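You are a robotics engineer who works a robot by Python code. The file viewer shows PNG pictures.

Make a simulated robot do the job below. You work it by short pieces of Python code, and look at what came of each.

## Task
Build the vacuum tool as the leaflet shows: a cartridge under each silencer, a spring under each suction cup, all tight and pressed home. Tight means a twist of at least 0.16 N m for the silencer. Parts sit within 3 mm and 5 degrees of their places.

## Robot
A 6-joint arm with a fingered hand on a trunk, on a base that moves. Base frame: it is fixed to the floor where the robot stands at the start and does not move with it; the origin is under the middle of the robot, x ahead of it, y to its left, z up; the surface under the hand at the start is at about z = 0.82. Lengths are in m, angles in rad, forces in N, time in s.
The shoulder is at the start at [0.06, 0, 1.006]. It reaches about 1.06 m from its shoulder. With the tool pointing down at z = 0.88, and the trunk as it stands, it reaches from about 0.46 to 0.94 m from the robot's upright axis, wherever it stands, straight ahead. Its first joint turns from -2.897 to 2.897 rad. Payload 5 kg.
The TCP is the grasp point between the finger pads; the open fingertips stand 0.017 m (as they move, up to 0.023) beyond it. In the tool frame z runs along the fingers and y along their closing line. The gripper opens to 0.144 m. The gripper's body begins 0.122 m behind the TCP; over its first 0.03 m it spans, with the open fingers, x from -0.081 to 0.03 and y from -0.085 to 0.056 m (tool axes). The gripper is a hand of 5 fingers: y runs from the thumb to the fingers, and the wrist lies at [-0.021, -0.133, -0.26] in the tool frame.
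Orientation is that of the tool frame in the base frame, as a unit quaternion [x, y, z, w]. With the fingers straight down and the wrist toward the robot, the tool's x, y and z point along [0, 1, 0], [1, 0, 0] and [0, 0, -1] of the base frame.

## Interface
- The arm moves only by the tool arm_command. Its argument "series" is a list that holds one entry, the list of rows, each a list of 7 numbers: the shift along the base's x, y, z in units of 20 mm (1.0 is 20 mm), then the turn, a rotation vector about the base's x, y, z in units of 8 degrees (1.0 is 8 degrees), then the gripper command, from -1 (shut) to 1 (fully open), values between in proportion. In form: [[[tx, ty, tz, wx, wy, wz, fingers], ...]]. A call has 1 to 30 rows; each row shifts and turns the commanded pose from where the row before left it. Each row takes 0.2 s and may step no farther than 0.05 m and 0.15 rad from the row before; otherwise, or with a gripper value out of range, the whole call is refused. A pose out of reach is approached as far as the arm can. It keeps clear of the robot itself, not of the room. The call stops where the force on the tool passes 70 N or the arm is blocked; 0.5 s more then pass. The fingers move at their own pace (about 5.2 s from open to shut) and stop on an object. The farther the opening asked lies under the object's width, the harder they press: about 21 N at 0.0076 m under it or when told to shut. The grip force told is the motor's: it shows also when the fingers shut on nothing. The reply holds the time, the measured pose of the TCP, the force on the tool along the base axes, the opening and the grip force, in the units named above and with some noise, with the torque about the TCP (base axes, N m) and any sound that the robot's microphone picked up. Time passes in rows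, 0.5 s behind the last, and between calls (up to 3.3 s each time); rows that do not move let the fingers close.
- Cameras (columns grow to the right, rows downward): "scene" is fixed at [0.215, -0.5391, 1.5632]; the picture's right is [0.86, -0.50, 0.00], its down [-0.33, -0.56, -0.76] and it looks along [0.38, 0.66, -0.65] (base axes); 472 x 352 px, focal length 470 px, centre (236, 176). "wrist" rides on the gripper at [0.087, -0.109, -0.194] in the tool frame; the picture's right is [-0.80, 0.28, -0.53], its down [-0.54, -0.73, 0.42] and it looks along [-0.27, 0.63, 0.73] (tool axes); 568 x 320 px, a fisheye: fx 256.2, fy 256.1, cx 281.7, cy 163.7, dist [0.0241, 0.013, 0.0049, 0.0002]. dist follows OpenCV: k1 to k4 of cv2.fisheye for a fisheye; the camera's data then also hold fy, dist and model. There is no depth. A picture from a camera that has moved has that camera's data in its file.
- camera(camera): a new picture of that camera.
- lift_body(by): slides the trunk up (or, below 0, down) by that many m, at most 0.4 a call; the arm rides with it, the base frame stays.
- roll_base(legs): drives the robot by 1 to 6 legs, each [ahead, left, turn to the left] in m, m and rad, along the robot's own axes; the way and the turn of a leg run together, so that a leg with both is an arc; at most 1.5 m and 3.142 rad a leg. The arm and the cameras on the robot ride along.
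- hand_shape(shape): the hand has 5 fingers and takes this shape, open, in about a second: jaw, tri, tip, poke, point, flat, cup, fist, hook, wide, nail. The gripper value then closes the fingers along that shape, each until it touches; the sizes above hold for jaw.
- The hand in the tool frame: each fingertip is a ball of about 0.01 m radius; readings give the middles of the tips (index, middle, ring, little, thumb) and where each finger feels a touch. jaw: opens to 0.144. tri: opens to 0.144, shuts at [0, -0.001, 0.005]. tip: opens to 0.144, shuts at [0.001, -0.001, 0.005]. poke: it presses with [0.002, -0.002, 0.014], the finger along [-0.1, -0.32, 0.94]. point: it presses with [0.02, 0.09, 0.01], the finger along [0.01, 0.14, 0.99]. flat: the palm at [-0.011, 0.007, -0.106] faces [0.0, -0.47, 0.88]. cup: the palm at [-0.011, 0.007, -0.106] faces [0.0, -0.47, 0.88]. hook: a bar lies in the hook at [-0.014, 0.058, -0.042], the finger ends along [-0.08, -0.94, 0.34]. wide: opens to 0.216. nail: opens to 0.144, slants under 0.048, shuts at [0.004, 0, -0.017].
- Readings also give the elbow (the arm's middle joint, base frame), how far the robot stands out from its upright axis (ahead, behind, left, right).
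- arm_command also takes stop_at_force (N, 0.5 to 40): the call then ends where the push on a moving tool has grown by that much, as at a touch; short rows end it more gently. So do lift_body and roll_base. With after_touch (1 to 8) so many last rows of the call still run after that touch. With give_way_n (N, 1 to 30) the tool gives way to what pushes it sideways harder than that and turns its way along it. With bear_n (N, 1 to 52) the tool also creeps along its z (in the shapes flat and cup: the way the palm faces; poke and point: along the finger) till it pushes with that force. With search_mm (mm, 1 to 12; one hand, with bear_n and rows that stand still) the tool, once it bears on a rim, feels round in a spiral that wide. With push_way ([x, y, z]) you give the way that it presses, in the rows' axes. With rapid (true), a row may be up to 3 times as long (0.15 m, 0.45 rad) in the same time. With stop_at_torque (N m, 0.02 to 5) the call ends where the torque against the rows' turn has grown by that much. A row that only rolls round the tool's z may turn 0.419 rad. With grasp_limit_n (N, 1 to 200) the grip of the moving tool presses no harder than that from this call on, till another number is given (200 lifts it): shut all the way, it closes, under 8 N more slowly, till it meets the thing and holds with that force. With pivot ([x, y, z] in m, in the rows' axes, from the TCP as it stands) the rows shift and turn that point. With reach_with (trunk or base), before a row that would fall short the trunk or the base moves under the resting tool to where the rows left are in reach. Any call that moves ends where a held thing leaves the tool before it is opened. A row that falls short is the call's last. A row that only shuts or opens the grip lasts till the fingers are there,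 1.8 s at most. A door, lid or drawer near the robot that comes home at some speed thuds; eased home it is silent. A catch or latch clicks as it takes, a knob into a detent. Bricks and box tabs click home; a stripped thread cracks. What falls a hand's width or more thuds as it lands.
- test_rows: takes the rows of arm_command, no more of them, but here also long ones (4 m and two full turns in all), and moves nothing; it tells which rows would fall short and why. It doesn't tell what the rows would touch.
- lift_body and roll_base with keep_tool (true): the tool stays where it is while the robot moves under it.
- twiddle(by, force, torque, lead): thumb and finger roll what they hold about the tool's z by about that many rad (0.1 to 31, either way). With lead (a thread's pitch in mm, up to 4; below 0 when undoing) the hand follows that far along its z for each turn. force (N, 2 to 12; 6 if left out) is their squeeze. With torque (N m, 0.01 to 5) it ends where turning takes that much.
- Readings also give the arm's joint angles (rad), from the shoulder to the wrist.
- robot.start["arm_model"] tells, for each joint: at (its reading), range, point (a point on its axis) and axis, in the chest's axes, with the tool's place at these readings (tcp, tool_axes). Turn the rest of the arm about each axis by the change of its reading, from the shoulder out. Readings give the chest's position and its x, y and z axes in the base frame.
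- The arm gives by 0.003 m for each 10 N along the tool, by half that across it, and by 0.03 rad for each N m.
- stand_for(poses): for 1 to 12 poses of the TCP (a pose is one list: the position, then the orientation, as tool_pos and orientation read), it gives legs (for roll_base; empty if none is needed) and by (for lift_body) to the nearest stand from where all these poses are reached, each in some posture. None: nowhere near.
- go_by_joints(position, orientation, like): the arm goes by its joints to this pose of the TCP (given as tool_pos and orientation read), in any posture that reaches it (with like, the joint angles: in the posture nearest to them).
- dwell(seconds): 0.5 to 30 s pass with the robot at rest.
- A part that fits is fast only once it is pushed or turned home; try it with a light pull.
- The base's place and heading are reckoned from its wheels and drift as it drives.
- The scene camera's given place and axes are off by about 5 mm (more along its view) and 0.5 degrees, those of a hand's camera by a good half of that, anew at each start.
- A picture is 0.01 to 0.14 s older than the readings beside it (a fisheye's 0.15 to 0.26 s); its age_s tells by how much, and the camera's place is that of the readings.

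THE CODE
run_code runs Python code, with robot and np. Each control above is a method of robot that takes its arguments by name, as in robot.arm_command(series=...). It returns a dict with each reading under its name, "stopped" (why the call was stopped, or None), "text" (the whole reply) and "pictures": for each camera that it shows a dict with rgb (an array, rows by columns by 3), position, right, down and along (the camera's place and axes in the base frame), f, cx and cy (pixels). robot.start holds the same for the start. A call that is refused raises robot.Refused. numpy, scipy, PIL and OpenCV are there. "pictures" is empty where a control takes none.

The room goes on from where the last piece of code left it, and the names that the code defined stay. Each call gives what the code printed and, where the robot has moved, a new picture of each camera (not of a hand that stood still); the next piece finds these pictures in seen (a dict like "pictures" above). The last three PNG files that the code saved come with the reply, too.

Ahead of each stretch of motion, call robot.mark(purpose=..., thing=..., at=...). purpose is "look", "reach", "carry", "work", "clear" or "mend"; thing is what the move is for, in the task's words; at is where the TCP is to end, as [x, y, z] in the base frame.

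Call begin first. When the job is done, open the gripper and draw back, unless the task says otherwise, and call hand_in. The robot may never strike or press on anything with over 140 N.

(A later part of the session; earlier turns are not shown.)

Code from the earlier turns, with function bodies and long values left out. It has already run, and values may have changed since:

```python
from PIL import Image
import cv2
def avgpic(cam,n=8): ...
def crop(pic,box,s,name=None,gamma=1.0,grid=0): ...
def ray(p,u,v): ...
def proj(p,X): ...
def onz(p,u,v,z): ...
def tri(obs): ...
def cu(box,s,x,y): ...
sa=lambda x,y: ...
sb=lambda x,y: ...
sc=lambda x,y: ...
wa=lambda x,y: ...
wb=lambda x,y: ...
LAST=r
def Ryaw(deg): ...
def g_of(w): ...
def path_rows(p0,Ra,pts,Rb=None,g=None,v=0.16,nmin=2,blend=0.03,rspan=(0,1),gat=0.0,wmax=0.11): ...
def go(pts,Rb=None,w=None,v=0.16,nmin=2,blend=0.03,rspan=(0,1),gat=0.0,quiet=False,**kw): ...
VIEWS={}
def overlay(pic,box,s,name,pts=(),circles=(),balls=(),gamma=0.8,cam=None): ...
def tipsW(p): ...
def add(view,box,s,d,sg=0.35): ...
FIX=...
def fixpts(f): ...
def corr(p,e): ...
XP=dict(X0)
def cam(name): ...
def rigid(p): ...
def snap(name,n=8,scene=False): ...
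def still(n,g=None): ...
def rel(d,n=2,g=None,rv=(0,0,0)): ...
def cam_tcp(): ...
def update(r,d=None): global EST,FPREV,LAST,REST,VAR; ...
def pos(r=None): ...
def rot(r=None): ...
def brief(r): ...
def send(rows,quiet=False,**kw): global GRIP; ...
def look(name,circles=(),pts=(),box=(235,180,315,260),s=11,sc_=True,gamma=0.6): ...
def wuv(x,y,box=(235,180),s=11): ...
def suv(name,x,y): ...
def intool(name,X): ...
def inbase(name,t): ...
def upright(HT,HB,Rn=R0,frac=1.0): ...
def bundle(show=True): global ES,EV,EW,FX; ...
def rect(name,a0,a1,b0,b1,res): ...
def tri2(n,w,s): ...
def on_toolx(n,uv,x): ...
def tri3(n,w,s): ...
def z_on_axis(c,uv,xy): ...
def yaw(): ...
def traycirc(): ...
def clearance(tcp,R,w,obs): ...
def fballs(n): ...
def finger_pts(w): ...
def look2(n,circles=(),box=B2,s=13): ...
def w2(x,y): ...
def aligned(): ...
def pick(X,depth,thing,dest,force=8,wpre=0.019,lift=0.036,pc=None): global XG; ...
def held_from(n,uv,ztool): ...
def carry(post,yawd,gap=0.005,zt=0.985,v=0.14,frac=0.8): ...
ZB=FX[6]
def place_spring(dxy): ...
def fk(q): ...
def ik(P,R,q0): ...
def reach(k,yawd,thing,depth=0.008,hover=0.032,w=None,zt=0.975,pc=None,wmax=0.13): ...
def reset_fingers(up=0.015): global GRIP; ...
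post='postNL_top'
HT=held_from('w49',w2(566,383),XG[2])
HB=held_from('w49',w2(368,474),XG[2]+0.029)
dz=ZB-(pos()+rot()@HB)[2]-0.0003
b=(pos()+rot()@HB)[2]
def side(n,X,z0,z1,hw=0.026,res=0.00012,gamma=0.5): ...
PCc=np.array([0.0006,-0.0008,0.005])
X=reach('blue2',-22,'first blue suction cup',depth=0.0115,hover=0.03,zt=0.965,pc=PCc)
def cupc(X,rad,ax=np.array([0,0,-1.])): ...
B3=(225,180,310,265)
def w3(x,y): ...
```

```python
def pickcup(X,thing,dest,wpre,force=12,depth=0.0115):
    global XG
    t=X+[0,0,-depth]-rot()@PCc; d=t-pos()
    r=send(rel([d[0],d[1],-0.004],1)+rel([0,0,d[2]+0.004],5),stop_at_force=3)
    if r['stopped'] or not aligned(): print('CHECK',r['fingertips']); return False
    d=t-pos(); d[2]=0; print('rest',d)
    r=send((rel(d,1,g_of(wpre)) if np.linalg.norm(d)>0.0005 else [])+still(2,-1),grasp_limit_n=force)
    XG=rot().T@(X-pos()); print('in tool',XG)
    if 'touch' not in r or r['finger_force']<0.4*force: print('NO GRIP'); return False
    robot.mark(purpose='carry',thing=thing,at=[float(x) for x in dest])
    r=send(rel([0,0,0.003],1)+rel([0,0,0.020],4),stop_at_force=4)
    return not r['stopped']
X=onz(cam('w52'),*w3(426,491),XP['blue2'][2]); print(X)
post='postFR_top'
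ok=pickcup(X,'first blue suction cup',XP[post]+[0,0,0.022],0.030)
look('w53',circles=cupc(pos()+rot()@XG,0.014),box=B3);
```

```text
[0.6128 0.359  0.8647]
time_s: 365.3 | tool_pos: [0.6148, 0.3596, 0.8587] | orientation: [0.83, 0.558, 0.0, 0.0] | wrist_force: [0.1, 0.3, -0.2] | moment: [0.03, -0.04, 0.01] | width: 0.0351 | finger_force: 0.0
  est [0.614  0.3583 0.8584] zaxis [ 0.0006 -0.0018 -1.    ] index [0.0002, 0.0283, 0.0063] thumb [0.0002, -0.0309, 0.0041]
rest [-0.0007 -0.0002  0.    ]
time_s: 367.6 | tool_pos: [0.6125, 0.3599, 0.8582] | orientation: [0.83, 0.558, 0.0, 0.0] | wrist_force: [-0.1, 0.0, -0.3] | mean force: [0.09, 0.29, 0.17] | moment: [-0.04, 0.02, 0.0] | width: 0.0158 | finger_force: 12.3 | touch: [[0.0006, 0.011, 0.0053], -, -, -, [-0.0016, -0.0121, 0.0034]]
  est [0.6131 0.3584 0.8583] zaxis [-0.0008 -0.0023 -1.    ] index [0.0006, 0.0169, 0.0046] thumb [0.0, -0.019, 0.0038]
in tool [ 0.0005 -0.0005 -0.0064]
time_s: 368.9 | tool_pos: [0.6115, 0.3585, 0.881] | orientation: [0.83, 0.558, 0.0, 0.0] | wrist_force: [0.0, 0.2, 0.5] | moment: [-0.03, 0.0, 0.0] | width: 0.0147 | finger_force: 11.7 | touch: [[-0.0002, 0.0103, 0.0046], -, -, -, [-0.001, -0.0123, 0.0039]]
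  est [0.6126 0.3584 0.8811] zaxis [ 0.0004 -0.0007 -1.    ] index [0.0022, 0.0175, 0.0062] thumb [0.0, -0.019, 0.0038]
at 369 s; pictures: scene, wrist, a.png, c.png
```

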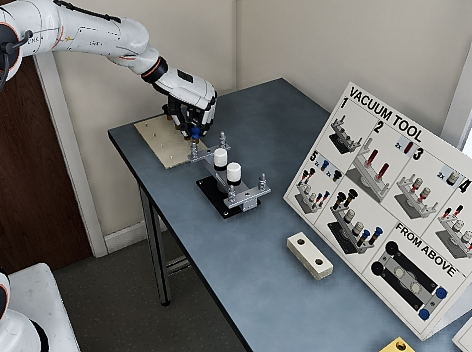

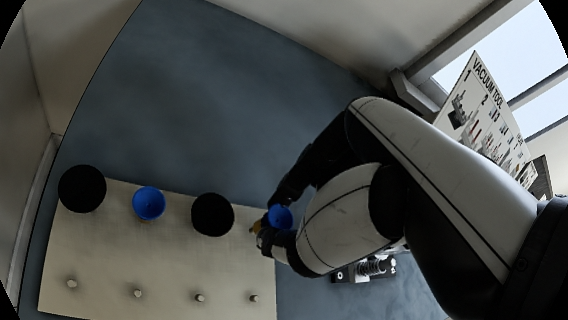

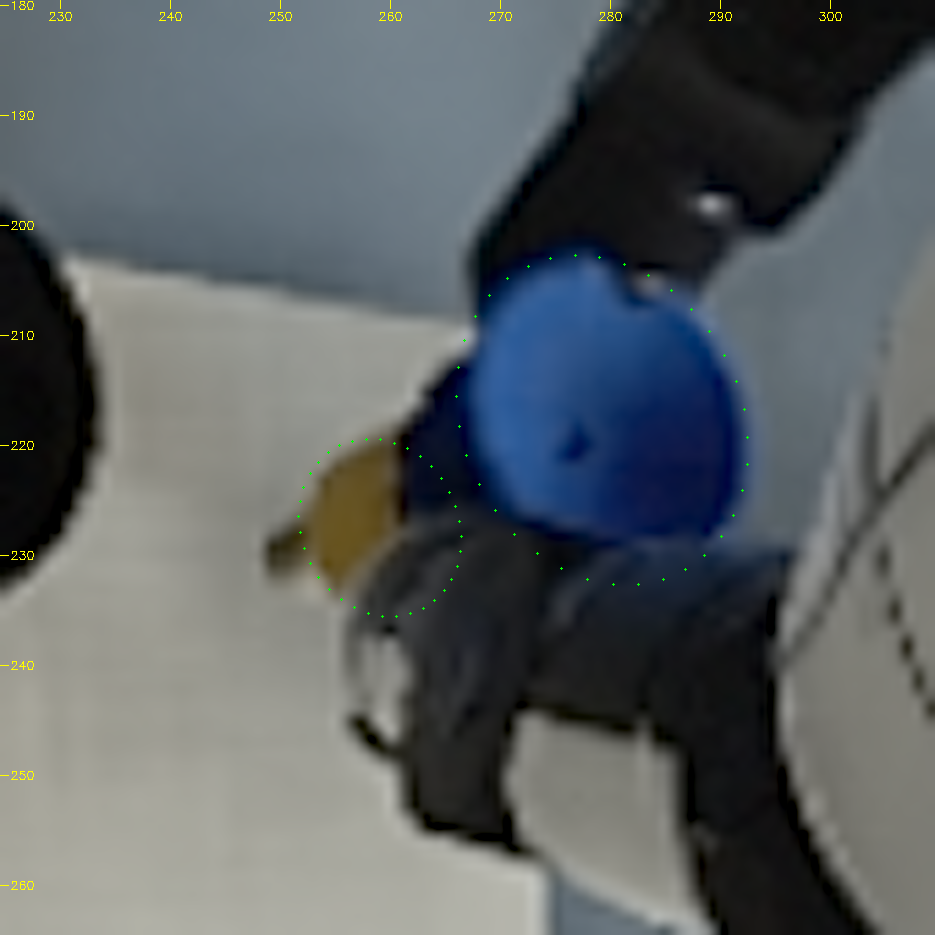

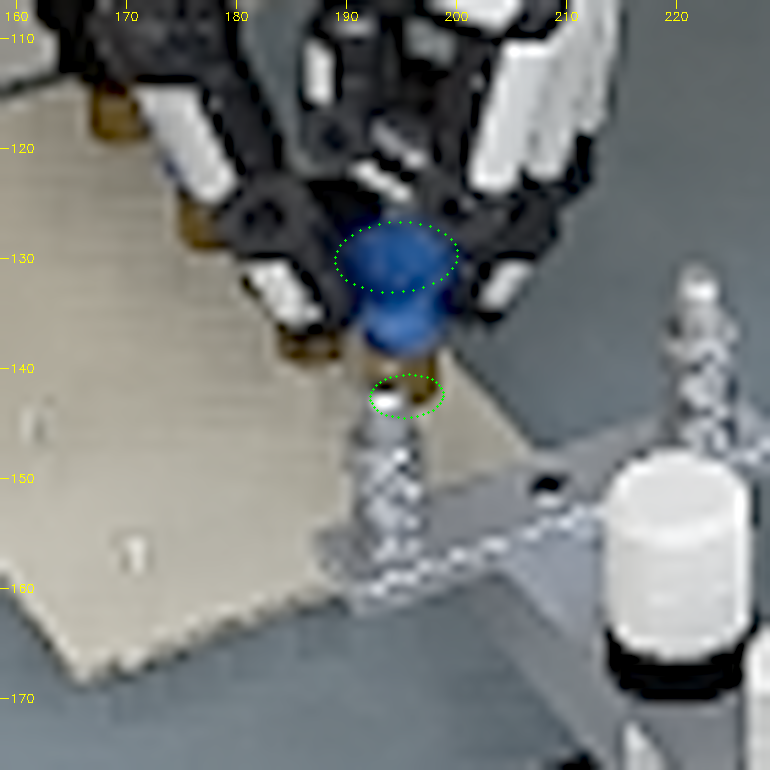

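```python
HT=held_from('w53',w3(609,420),XG[2]); HB=held_from('w53',w3(385,530),XG[2]+0.0395); print(HT,HB)
r=carry(post,-22,gap=0.004,zt=0.995)
def lookcup(n,rad): look(n,circles=[(pos()+rot()@HT,rad),(pos()+rot()@HB,0.0085),(XP[post],0.004),(XP[post]-[0,0,0.0407],0.0072)],box=B3)
lookcup('w54',0.014)
overlay(VIEWS['w54'],(60,185,290,320),5,'b.png',pts=[XP[k] for k in FIX],cam=cam('w54'),gamma=0.7);
```

```text
[ 0.0002 -0.0006 -0.0064] [ 0.0001 -0.0006  0.0331]
time_s: 373.6 | tool_pos: [0.6408, 0.0851, 0.966] | orientation: [0.829, 0.559, 0.0, -0.002] | wrist_force: [-0.3, -0.3, -1.2] | moment: [0.02, 0.03, -0.01] | width: 0.0147 | finger_force: 11.7 | touch: [[-0.0006, 0.0111, 0.0062], -, -, -, [-0.0012, -0.0121, 0.0043]]
  est [0.6404 0.0852 0.9661] zaxis [-0.002   0.0018 -1.    ] index [0.0012, 0.017, 0.006] thumb [0.001, -0.0189, 0.0034]
bottom-post [ 0.0001 -0.0015  0.0034]
at 374 s; pictures: scene, wrist, a.png, c.png, b.png
```

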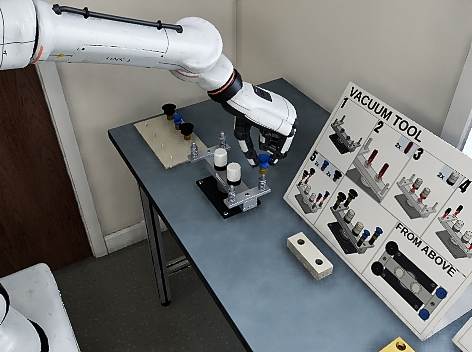

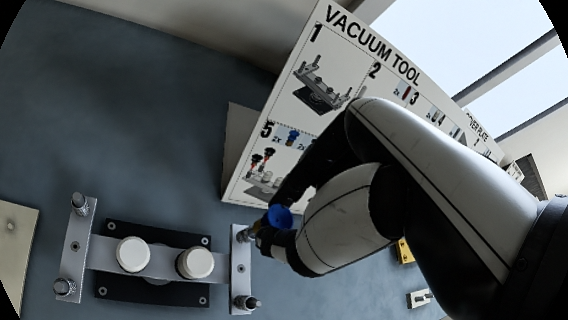

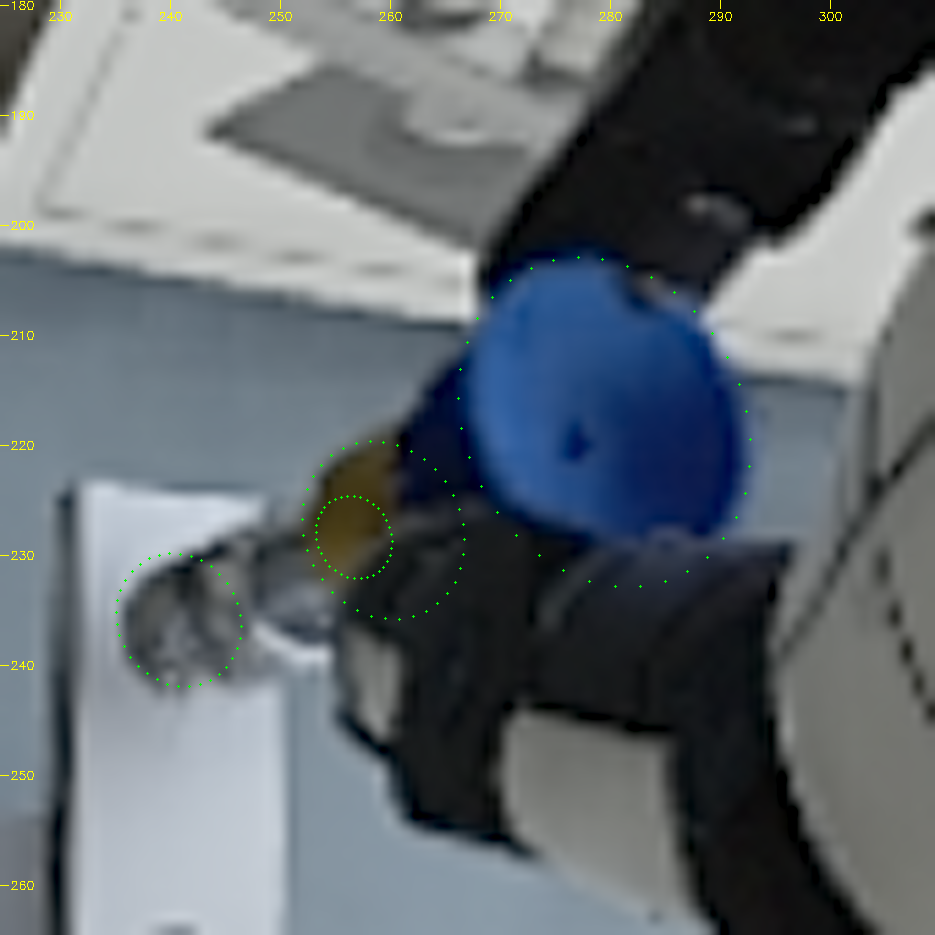

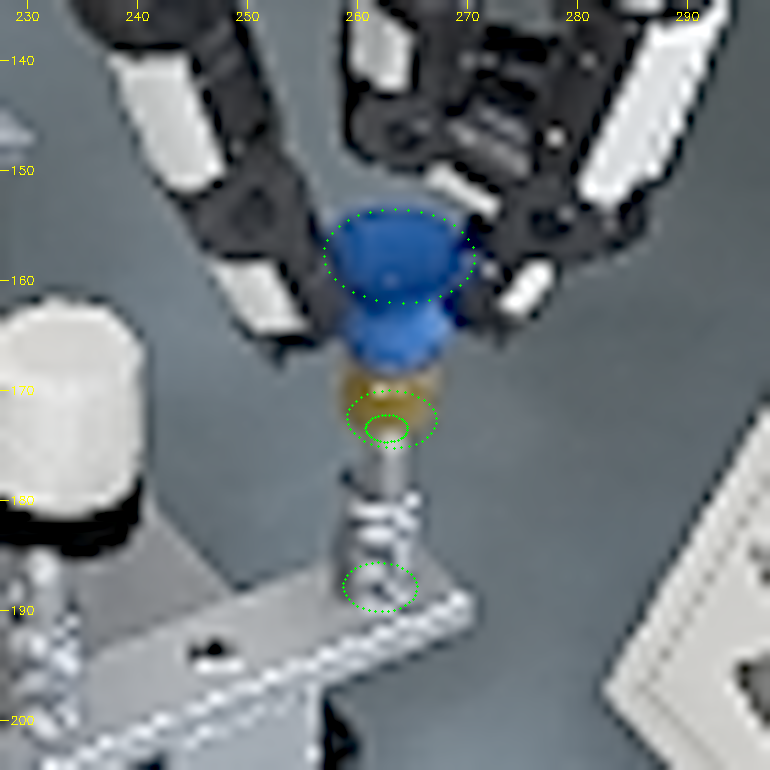

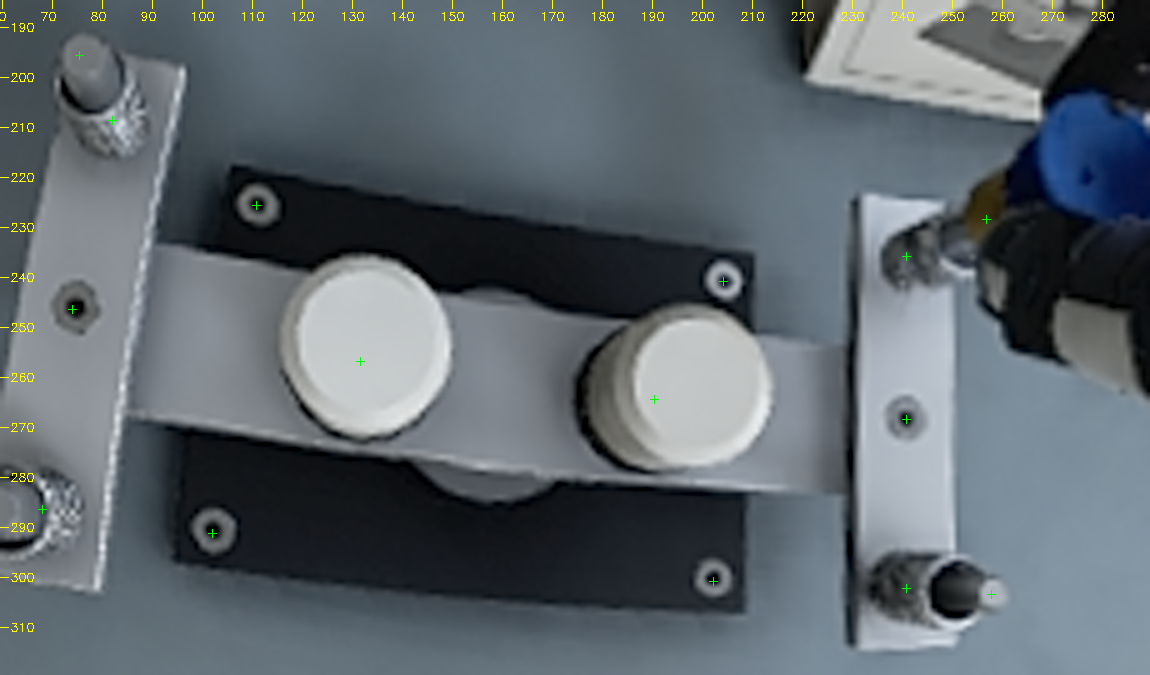

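```python
def lowercup(dxy,f=5):
    r=send(rel([dxy[0],dxy[1],-0.0008],1)+rel([0,0,-0.018],9),stop_at_force=f)
    print('bottom-post',pos()+rot()@HB-XP[post]); return r
r=lowercup([0.0002,0.0015])
lookcup('w55',0.014)
```

```text
time_s: 375.6 | tool_pos: [0.6406, 0.0876, 0.9594] | orientation: [0.829, 0.559, 0.0, -0.002] | wrist_force: [3.5, -1.1, 0.3] | moment: [-0.07, -0.03, -0.02] | width: 0.0153 | finger_force: 11.8 | touch: [[-0.0002, 0.0109, 0.0051], -, -, -, [-0.0012, -0.0115, 0.0025]] | stopped in row 8: the force on the tool changed by as much as was asked; the commanded pose now lies on the row's line, as far along as the tool got
  est [0.6406 0.0871 0.9595] zaxis [-0.0006  0.001  -1.    ] index [0.0012, 0.017, 0.006] thumb [0.0007, -0.0197, 0.0037]
bottom-post [ 0.0003  0.0004 -0.0032]
at 376 s; pictures: scene, wrist, a.png, c.png
```

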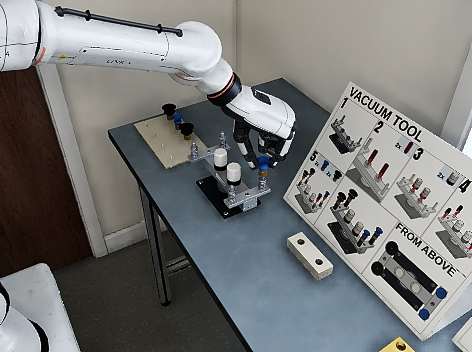

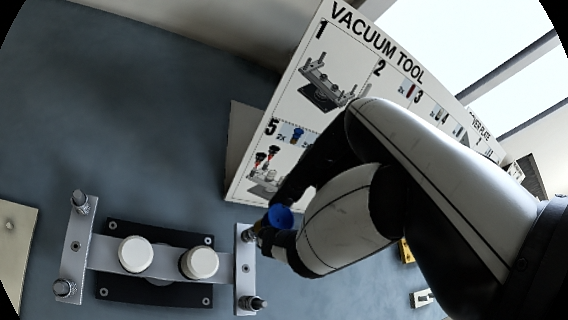

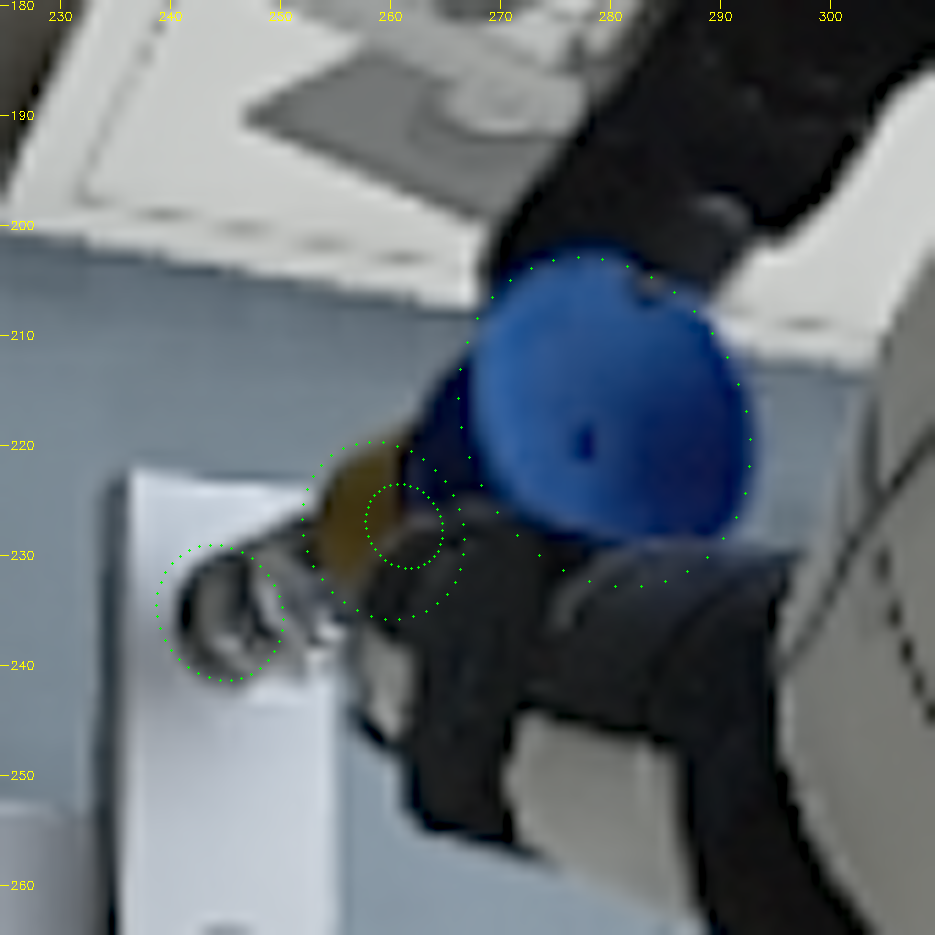

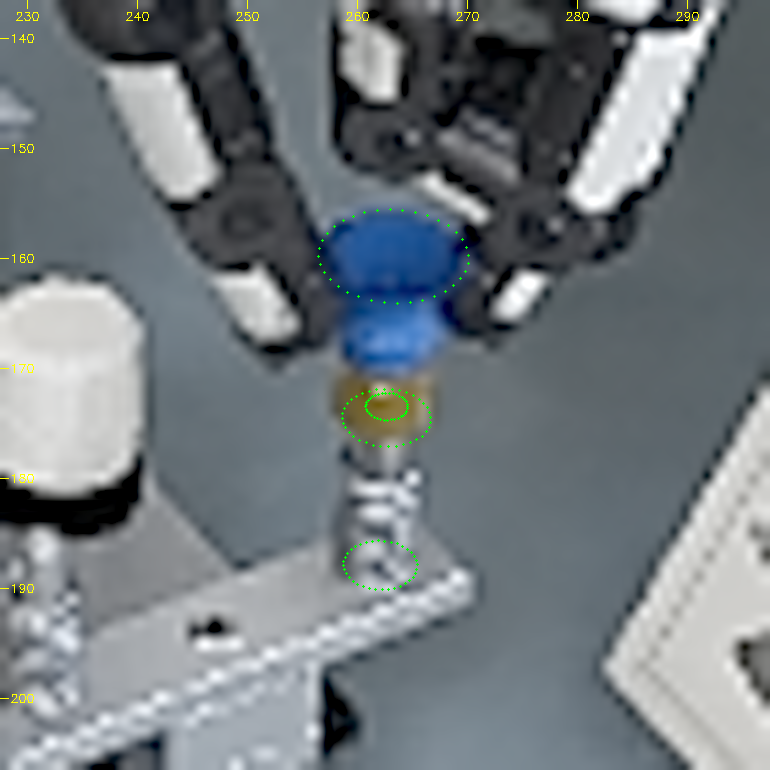

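```python
robot.mark(purpose='work',thing='first blue suction cup',at=[float(pos()[0]),float(pos()[1]),0.951])
r=send(rel([0.0003,-0.0005,0],1),grasp_limit_n=200)
r=send(rel([0,0,-0.022],11),stop_at_force=18)
print('bottom-post',pos()+rot()@HB-XP[post])
lookcup('w56',0.014)
```

```text
time_s: 376.1 | tool_pos: [0.6405, 0.0875, 0.9594] | orientation: [0.829, 0.559, 0.0, -0.002] | wrist_force: [1.9, -1.2, 0.6] | moment: [-0.03, -0.04, -0.01] | width: 0.0152 | finger_force: 21.0 | touch: [[0.0011, 0.0108, 0.006], -, -, -, [-0.0011, -0.0107, 0.0037]]
  est [0.6407 0.0868 0.9595] zaxis [-0.0007  0.001  -1.    ] index [0.0033, 0.0173, 0.0064] thumb [0.0003, -0.0175, 0.0035]
time_s: 379.0 | tool_pos: [0.6399, 0.0868, 0.9495] | orientation: [0.829, 0.56, 0.002, 0.001] | wrist_force: [-2.2, 0.5, 2.7] | moment: [0.0, -0.04, -0.04] | width: 0.0149 | finger_force: 20.7 | touch: [[0.0013, 0.0107, 0.0063], -, -, -, [-0.002, -0.0109, 0.0038]] | heard: snap | stopped in row 11: the force on the tool changed by as much as was asked; the commanded pose now lies on the row's line, as far along as the tool got
  est [0.6404 0.0863 0.9487] zaxis [ 0.0063 -0.0006 -1.    ] index [0.0024, 0.0159, 0.0064] thumb [0.0003, -0.0175, 0.0035]
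bottom-post [ 0.0003 -0.0005 -0.0141]
at 379 s; pictures: scene, wrist, a.png, c.png
```

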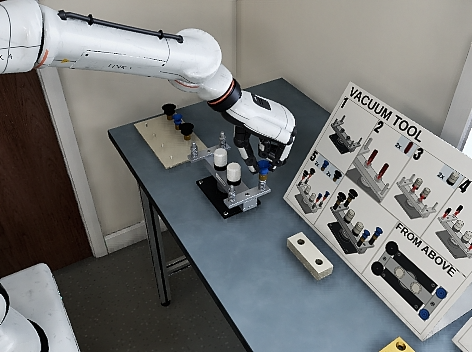

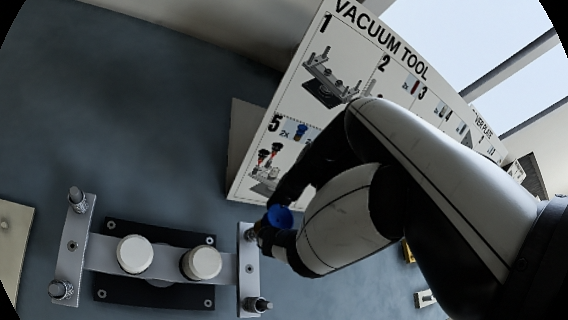

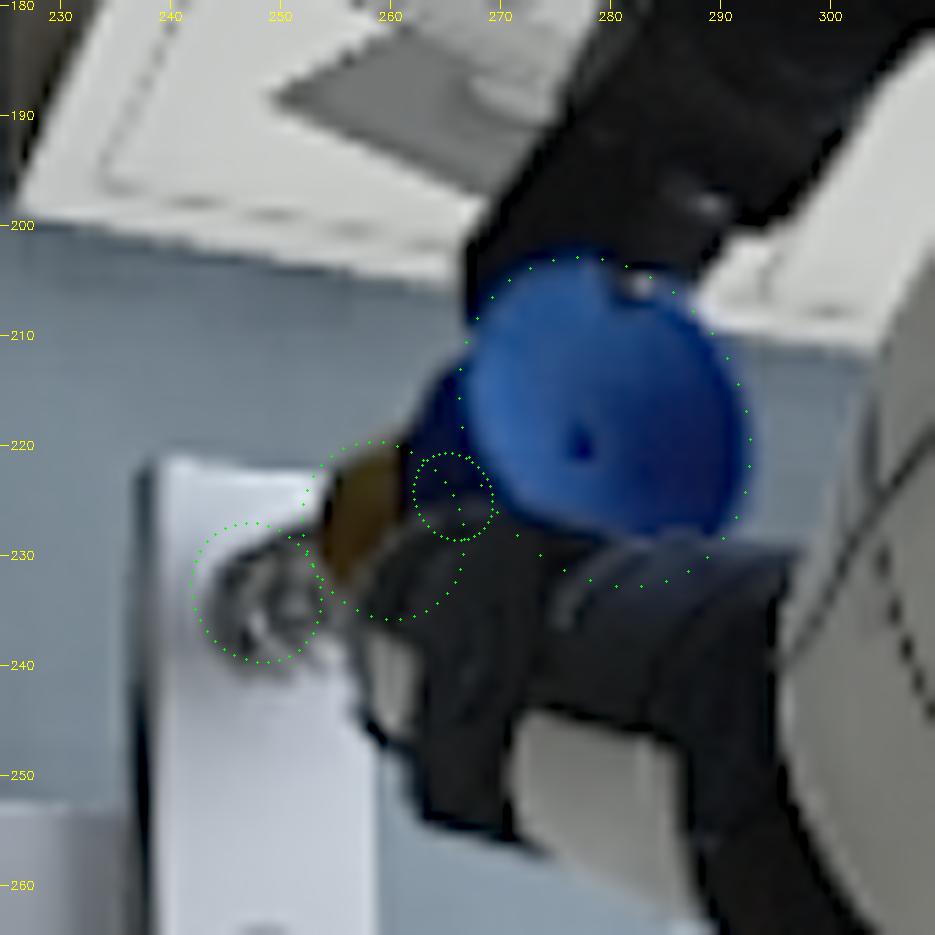

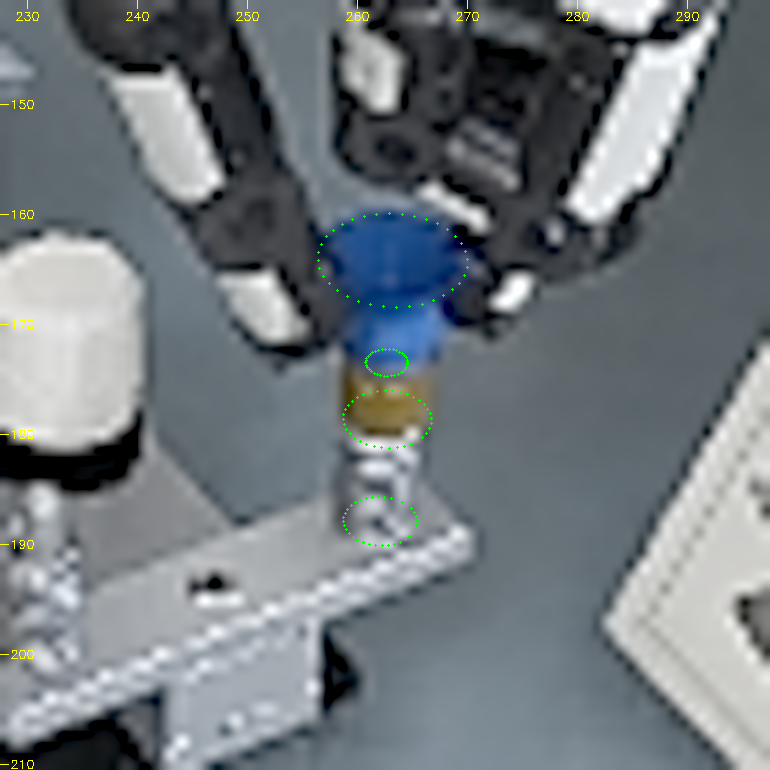

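```python
def pullcheck():
    z0=pos()[2]; f0=LAST['wrist_force'][2]
    r=send(rel([0,0,0.0018+0.0003*max(f0,0)],3)+still(2),stop_at_force=9)
    print('rise',pos()[2]-z0); return r
r=pullcheck()
```

```text
time_s: 380.1 | tool_pos: [0.6397, 0.0868, 0.9497] | orientation: [0.83, 0.558, 0.001, -0.001] | wrist_force: [1.9, -0.6, -3.5] | mean force: [1.67, -0.33, -2.64] | moment: [-0.05, -0.16, -0.05] | width: 0.0148 | finger_force: 21.1 | touch: [[0.0009, 0.0101, 0.0075], -, -, -, [-0.0008, -0.0115, 0.0018]]
  est [0.6404 0.0864 0.9486] zaxis [ 0.0021  0.0027 -1.    ] index [0.0024, 0.0159, 0.0064] thumb [0.0003, -0.0175, 0.0035]
rise -5.462464677696843e-06
at 380 s; pictures: scene, wrist
```

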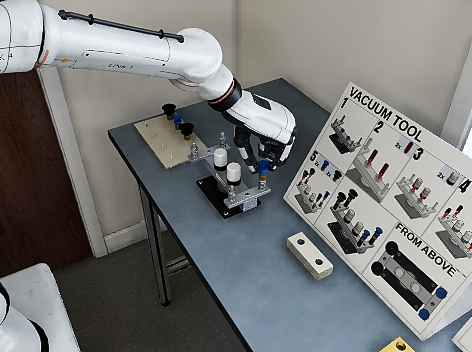

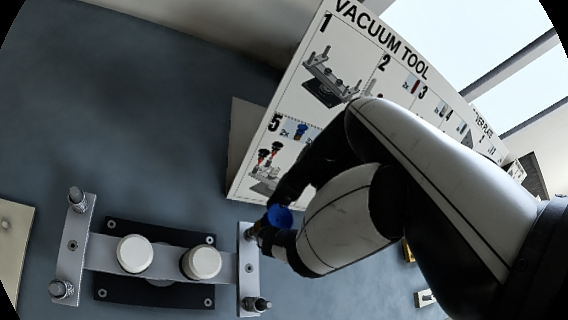

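```python
robot.mark(purpose='clear',thing='first blue suction cup',at=[0.64,0.087,0.99])
r=send(still(1,g_of(0.038)),quiet=True)
X=reach('blue1',-18,'second blue suction cup',depth=0.0115,hover=0.03,zt=1.0,pc=PCc)
look('w57',circles=cupc(X,0.014),box=B3)
crop(VIEWS['w57_s'],(175,120,295,230),8,'b.png',0.8,10);
```

```text
time_s: 387.0 | tool_pos: [0.6147, 0.4696, 0.8881] | orientation: [0.808, 0.589, -0.001, 0.003] | wrist_force: [-0.5, 0.3, 0.3] | moment: [-0.01, -0.03, 0.0] | width: 0.038 | finger_force: 0.0
  est [0.6138 0.4696 0.8879] zaxis [ 0.0013 -0.0074 -1.    ] index [0.0003, 0.0292, 0.0057] thumb [-0.0005, -0.0304, 0.0042]
[[0.0003, 0.0292, 0.0057], [-0.0126, -0.0055, -0.0667], [-0.0366, -0.0106, -0.0786], [-0.0517, -0.0114, -0.0869], [-0.0005, -0.0304, 0.0042]]
at 387 s; pictures: scene, wrist, a.png, c.png, b.png
```

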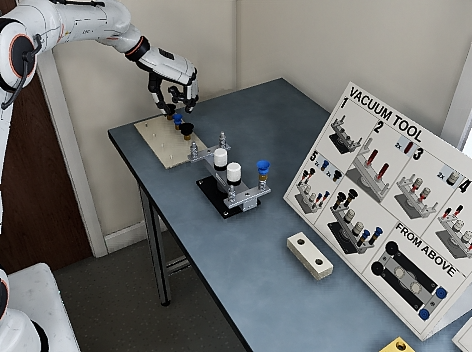

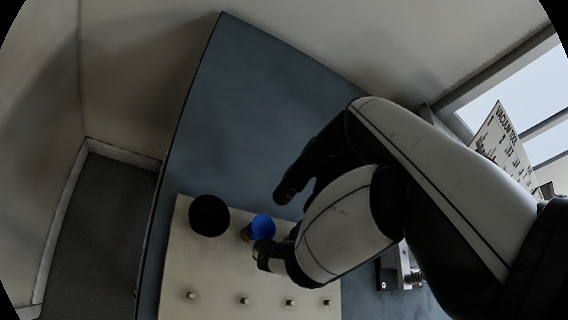

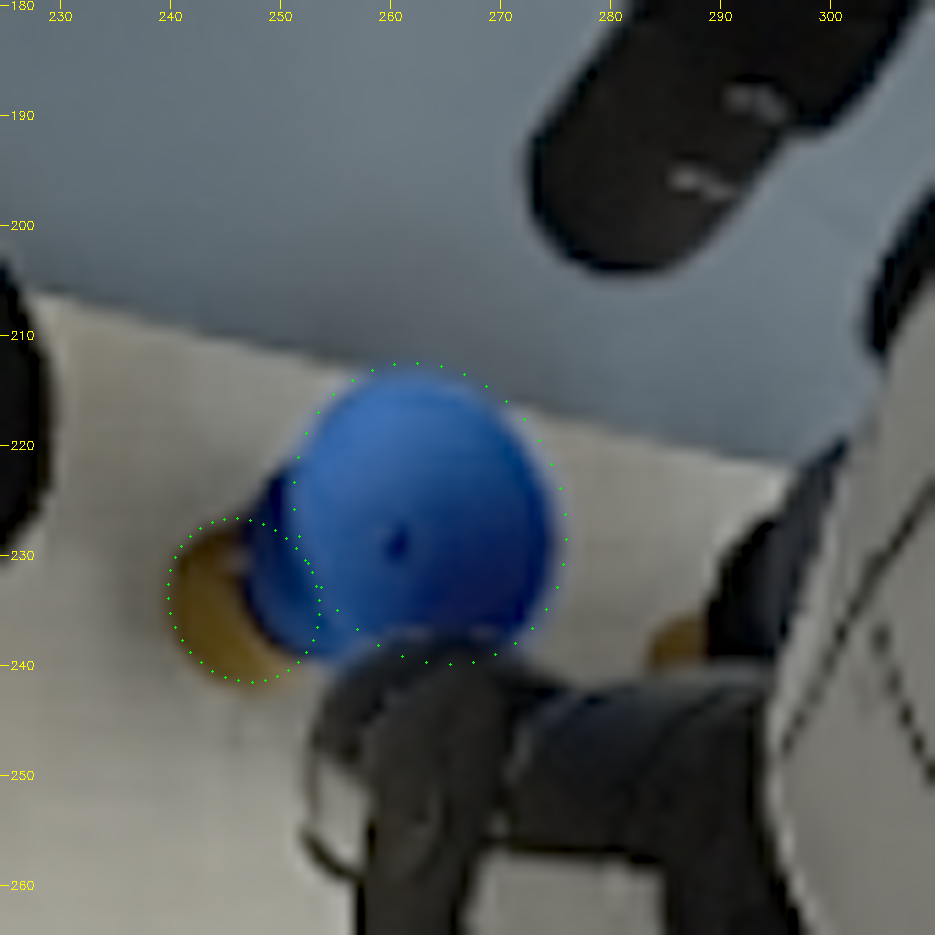

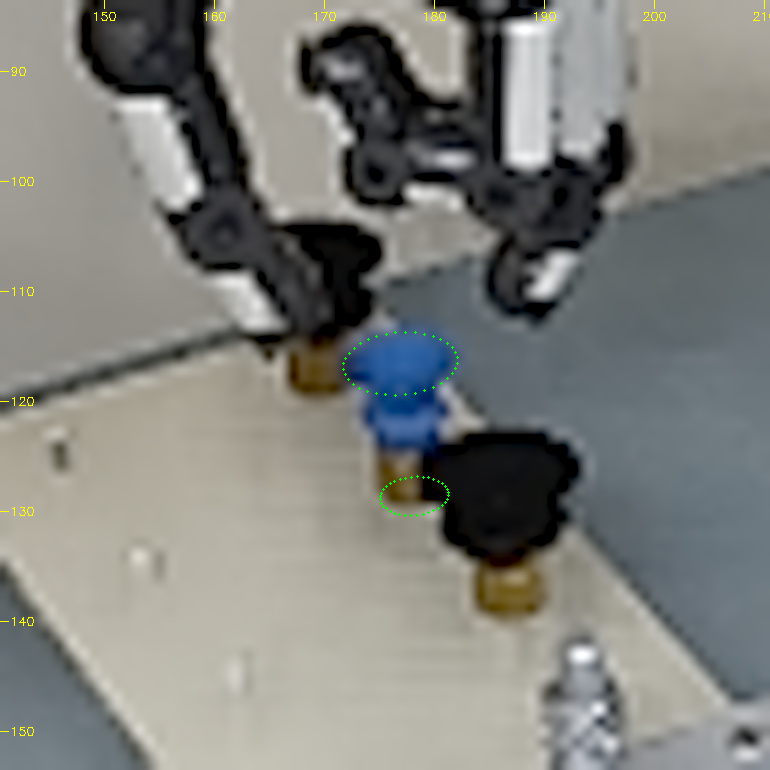

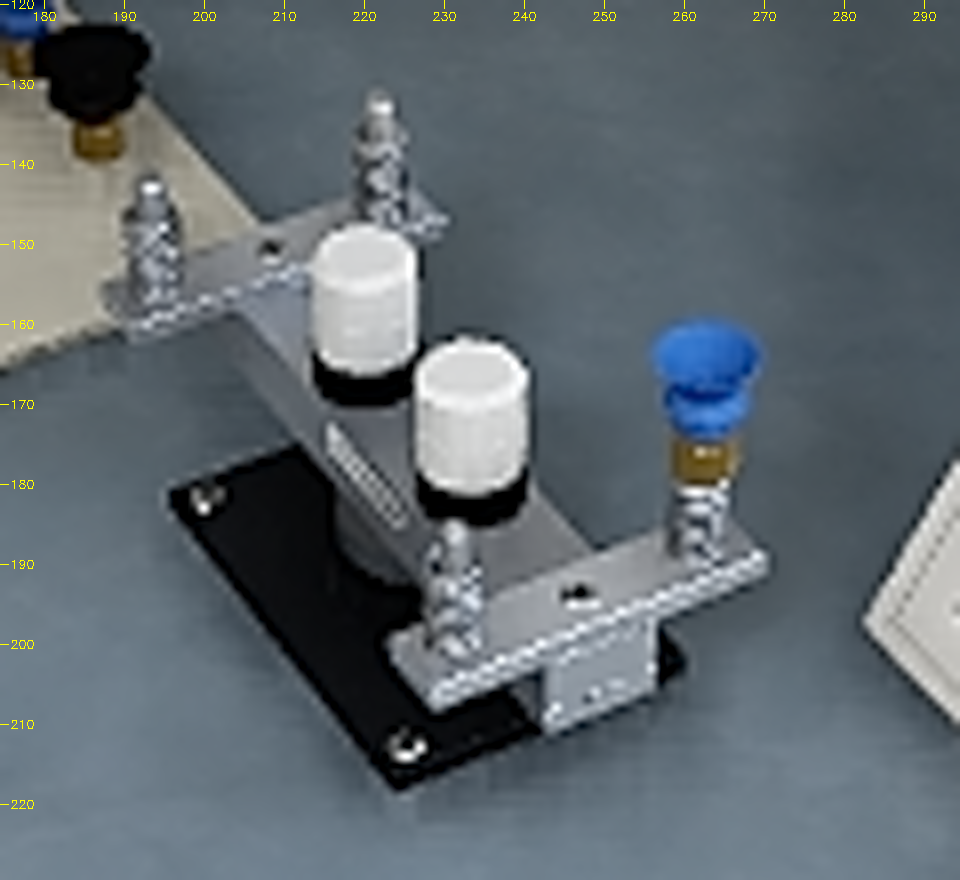

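```python
X=onz(cam('w57'),*w3(430,521),XP['blue1'][2]); print(X)
post='postNR_top'
ok=pickcup(X,'second blue suction cup',XP[post]+[0,0,0.030],0.030)
look('w58',circles=cupc(pos()+rot()@XG,0.014),box=B3);
```

```text
[0.6117 0.4702 0.8647]
time_s: 388.7 | tool_pos: [0.6116, 0.4676, 0.8588] | orientation: [0.808, 0.59, -0.002, 0.003] | wrist_force: [-0.1, 0.2, 1.3] | moment: [0.02, -0.01, 0.0] | width: 0.038 | finger_force: 0.0
  est [0.612  0.4673 0.8586] zaxis [ 0.002  -0.0077 -1.    ] index [0.0003, 0.0292, 0.0057] thumb [-0.0005, -0.0304, 0.0042]
rest [0.0003 0.0022 0.    ]
time_s: 390.8 | tool_pos: [0.6138, 0.4717, 0.8588] | orientation: [0.808, 0.59, -0.001, 0.004] | wrist_force: [2.9, -0.1, -0.6] | mean force: [1.42, -0.38, -0.01] | moment: [-0.02, -0.03, -0.01] | width: 0.0162 | finger_force: 12.0 | touch: [[-0.0004, 0.011, 0.0056], -, -, -, [-0.0021, -0.0116, 0.0025]]
  est [0.6137 0.4716 0.8579] zaxis [ 0.0034 -0.0084 -1.    ] index [0.0015, 0.0168, 0.0055] thumb [-0.0002, -0.0186, 0.0041]
in tool [-0.0019 -0.0014 -0.0068]
time_s: 392.2 | tool_pos: [0.6112, 0.4726, 0.882] | orientation: [0.808, 0.59, -0.002, 0.003] | wrist_force: [0.1, 1.5, -0.6] | moment: [0.02, -0.05, -0.01] | width: 0.0161 | finger_force: 12.2 | touch: [[0.0002, 0.0111, 0.0056], -, -, -, [-0.0022, -0.0118, 0.0031]]
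  est [0.6118 0.4723 0.8819] zaxis [ 0.0022 -0.0077 -1.    ] index [0.0015, 0.0168, 0.0055] thumb [-0.0002, -0.0186, 0.0041]
at 392 s; pictures: scene, wrist, a.png, c.png
```

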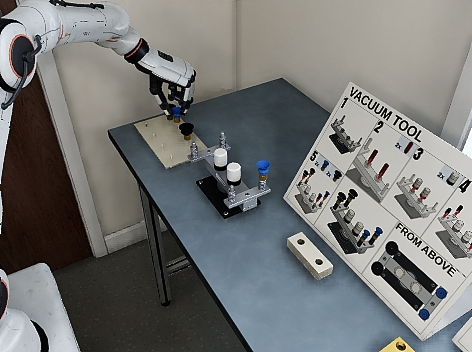

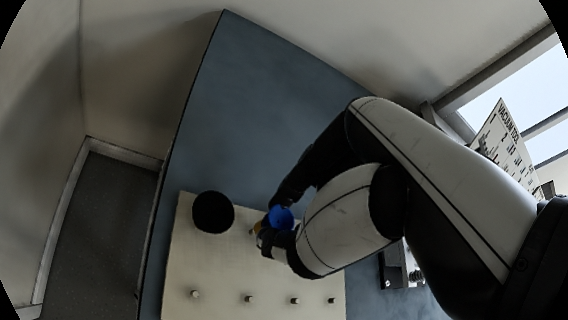

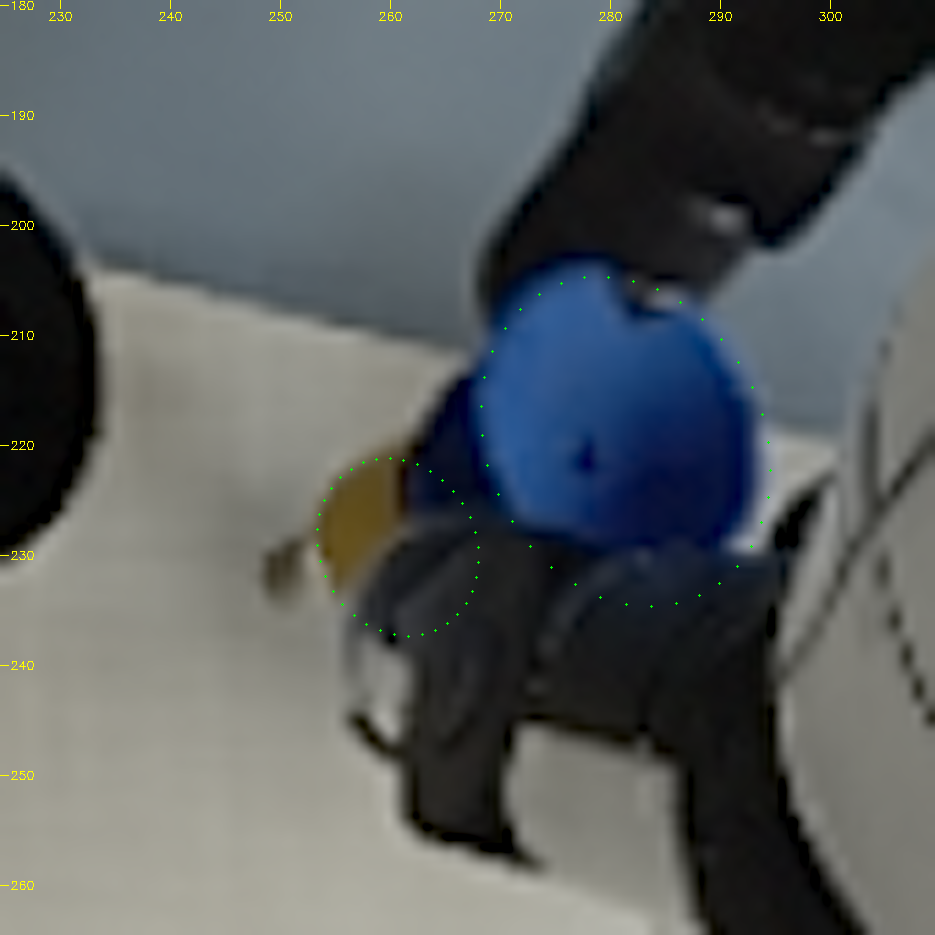

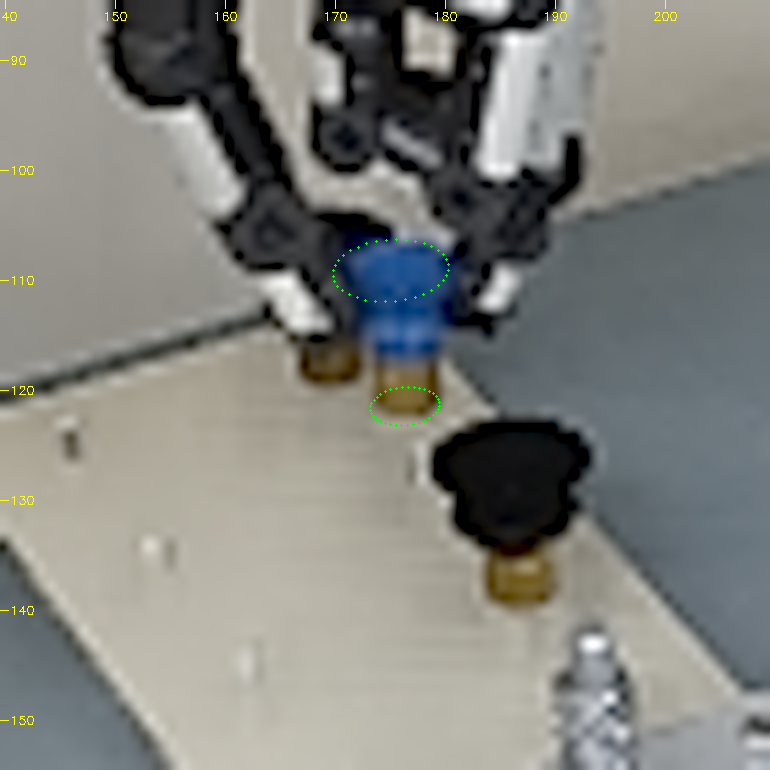

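```python
HT=held_from('w58',w3(621,432),XG[2]); HB=held_from('w58',w3(393,537),XG[2]+0.0395); print(HT,HB)
r=carry(post,-24,gap=0.004,zt=0.995)
lookcup('w59',0.014)
overlay(VIEWS['w59'],(60,135,290,280),5,'b.png',pts=[XP[k] for k in FIX],cam=cam('w59'),gamma=0.7);
```

```text
[-0.001  -0.0012 -0.0068] [-0.0008 -0.0011  0.0327]
time_s: 398.0 | tool_pos: [0.565, 0.0859, 0.9668] | orientation: [0.84, 0.542, -0.002, -0.001] | wrist_force: [0.0, -0.6, 0.5] | moment: [0.02, 0.01, -0.05] | width: 0.015 | finger_force: 11.8 | touch: [[-0.0002, 0.0099, 0.0046], -, -, -, [-0.0012, -0.0137, 0.0023]]
  est [0.5658 0.0855 0.9666] zaxis [-0.0021 -0.0017 -1.    ] index [0.0009, 0.0164, 0.0061] thumb [0.001, -0.0191, 0.0043]
bottom-post [ 0.0008 -0.0018  0.0043]
at 398 s; pictures: scene, wrist, a.png, c.png, b.png
```

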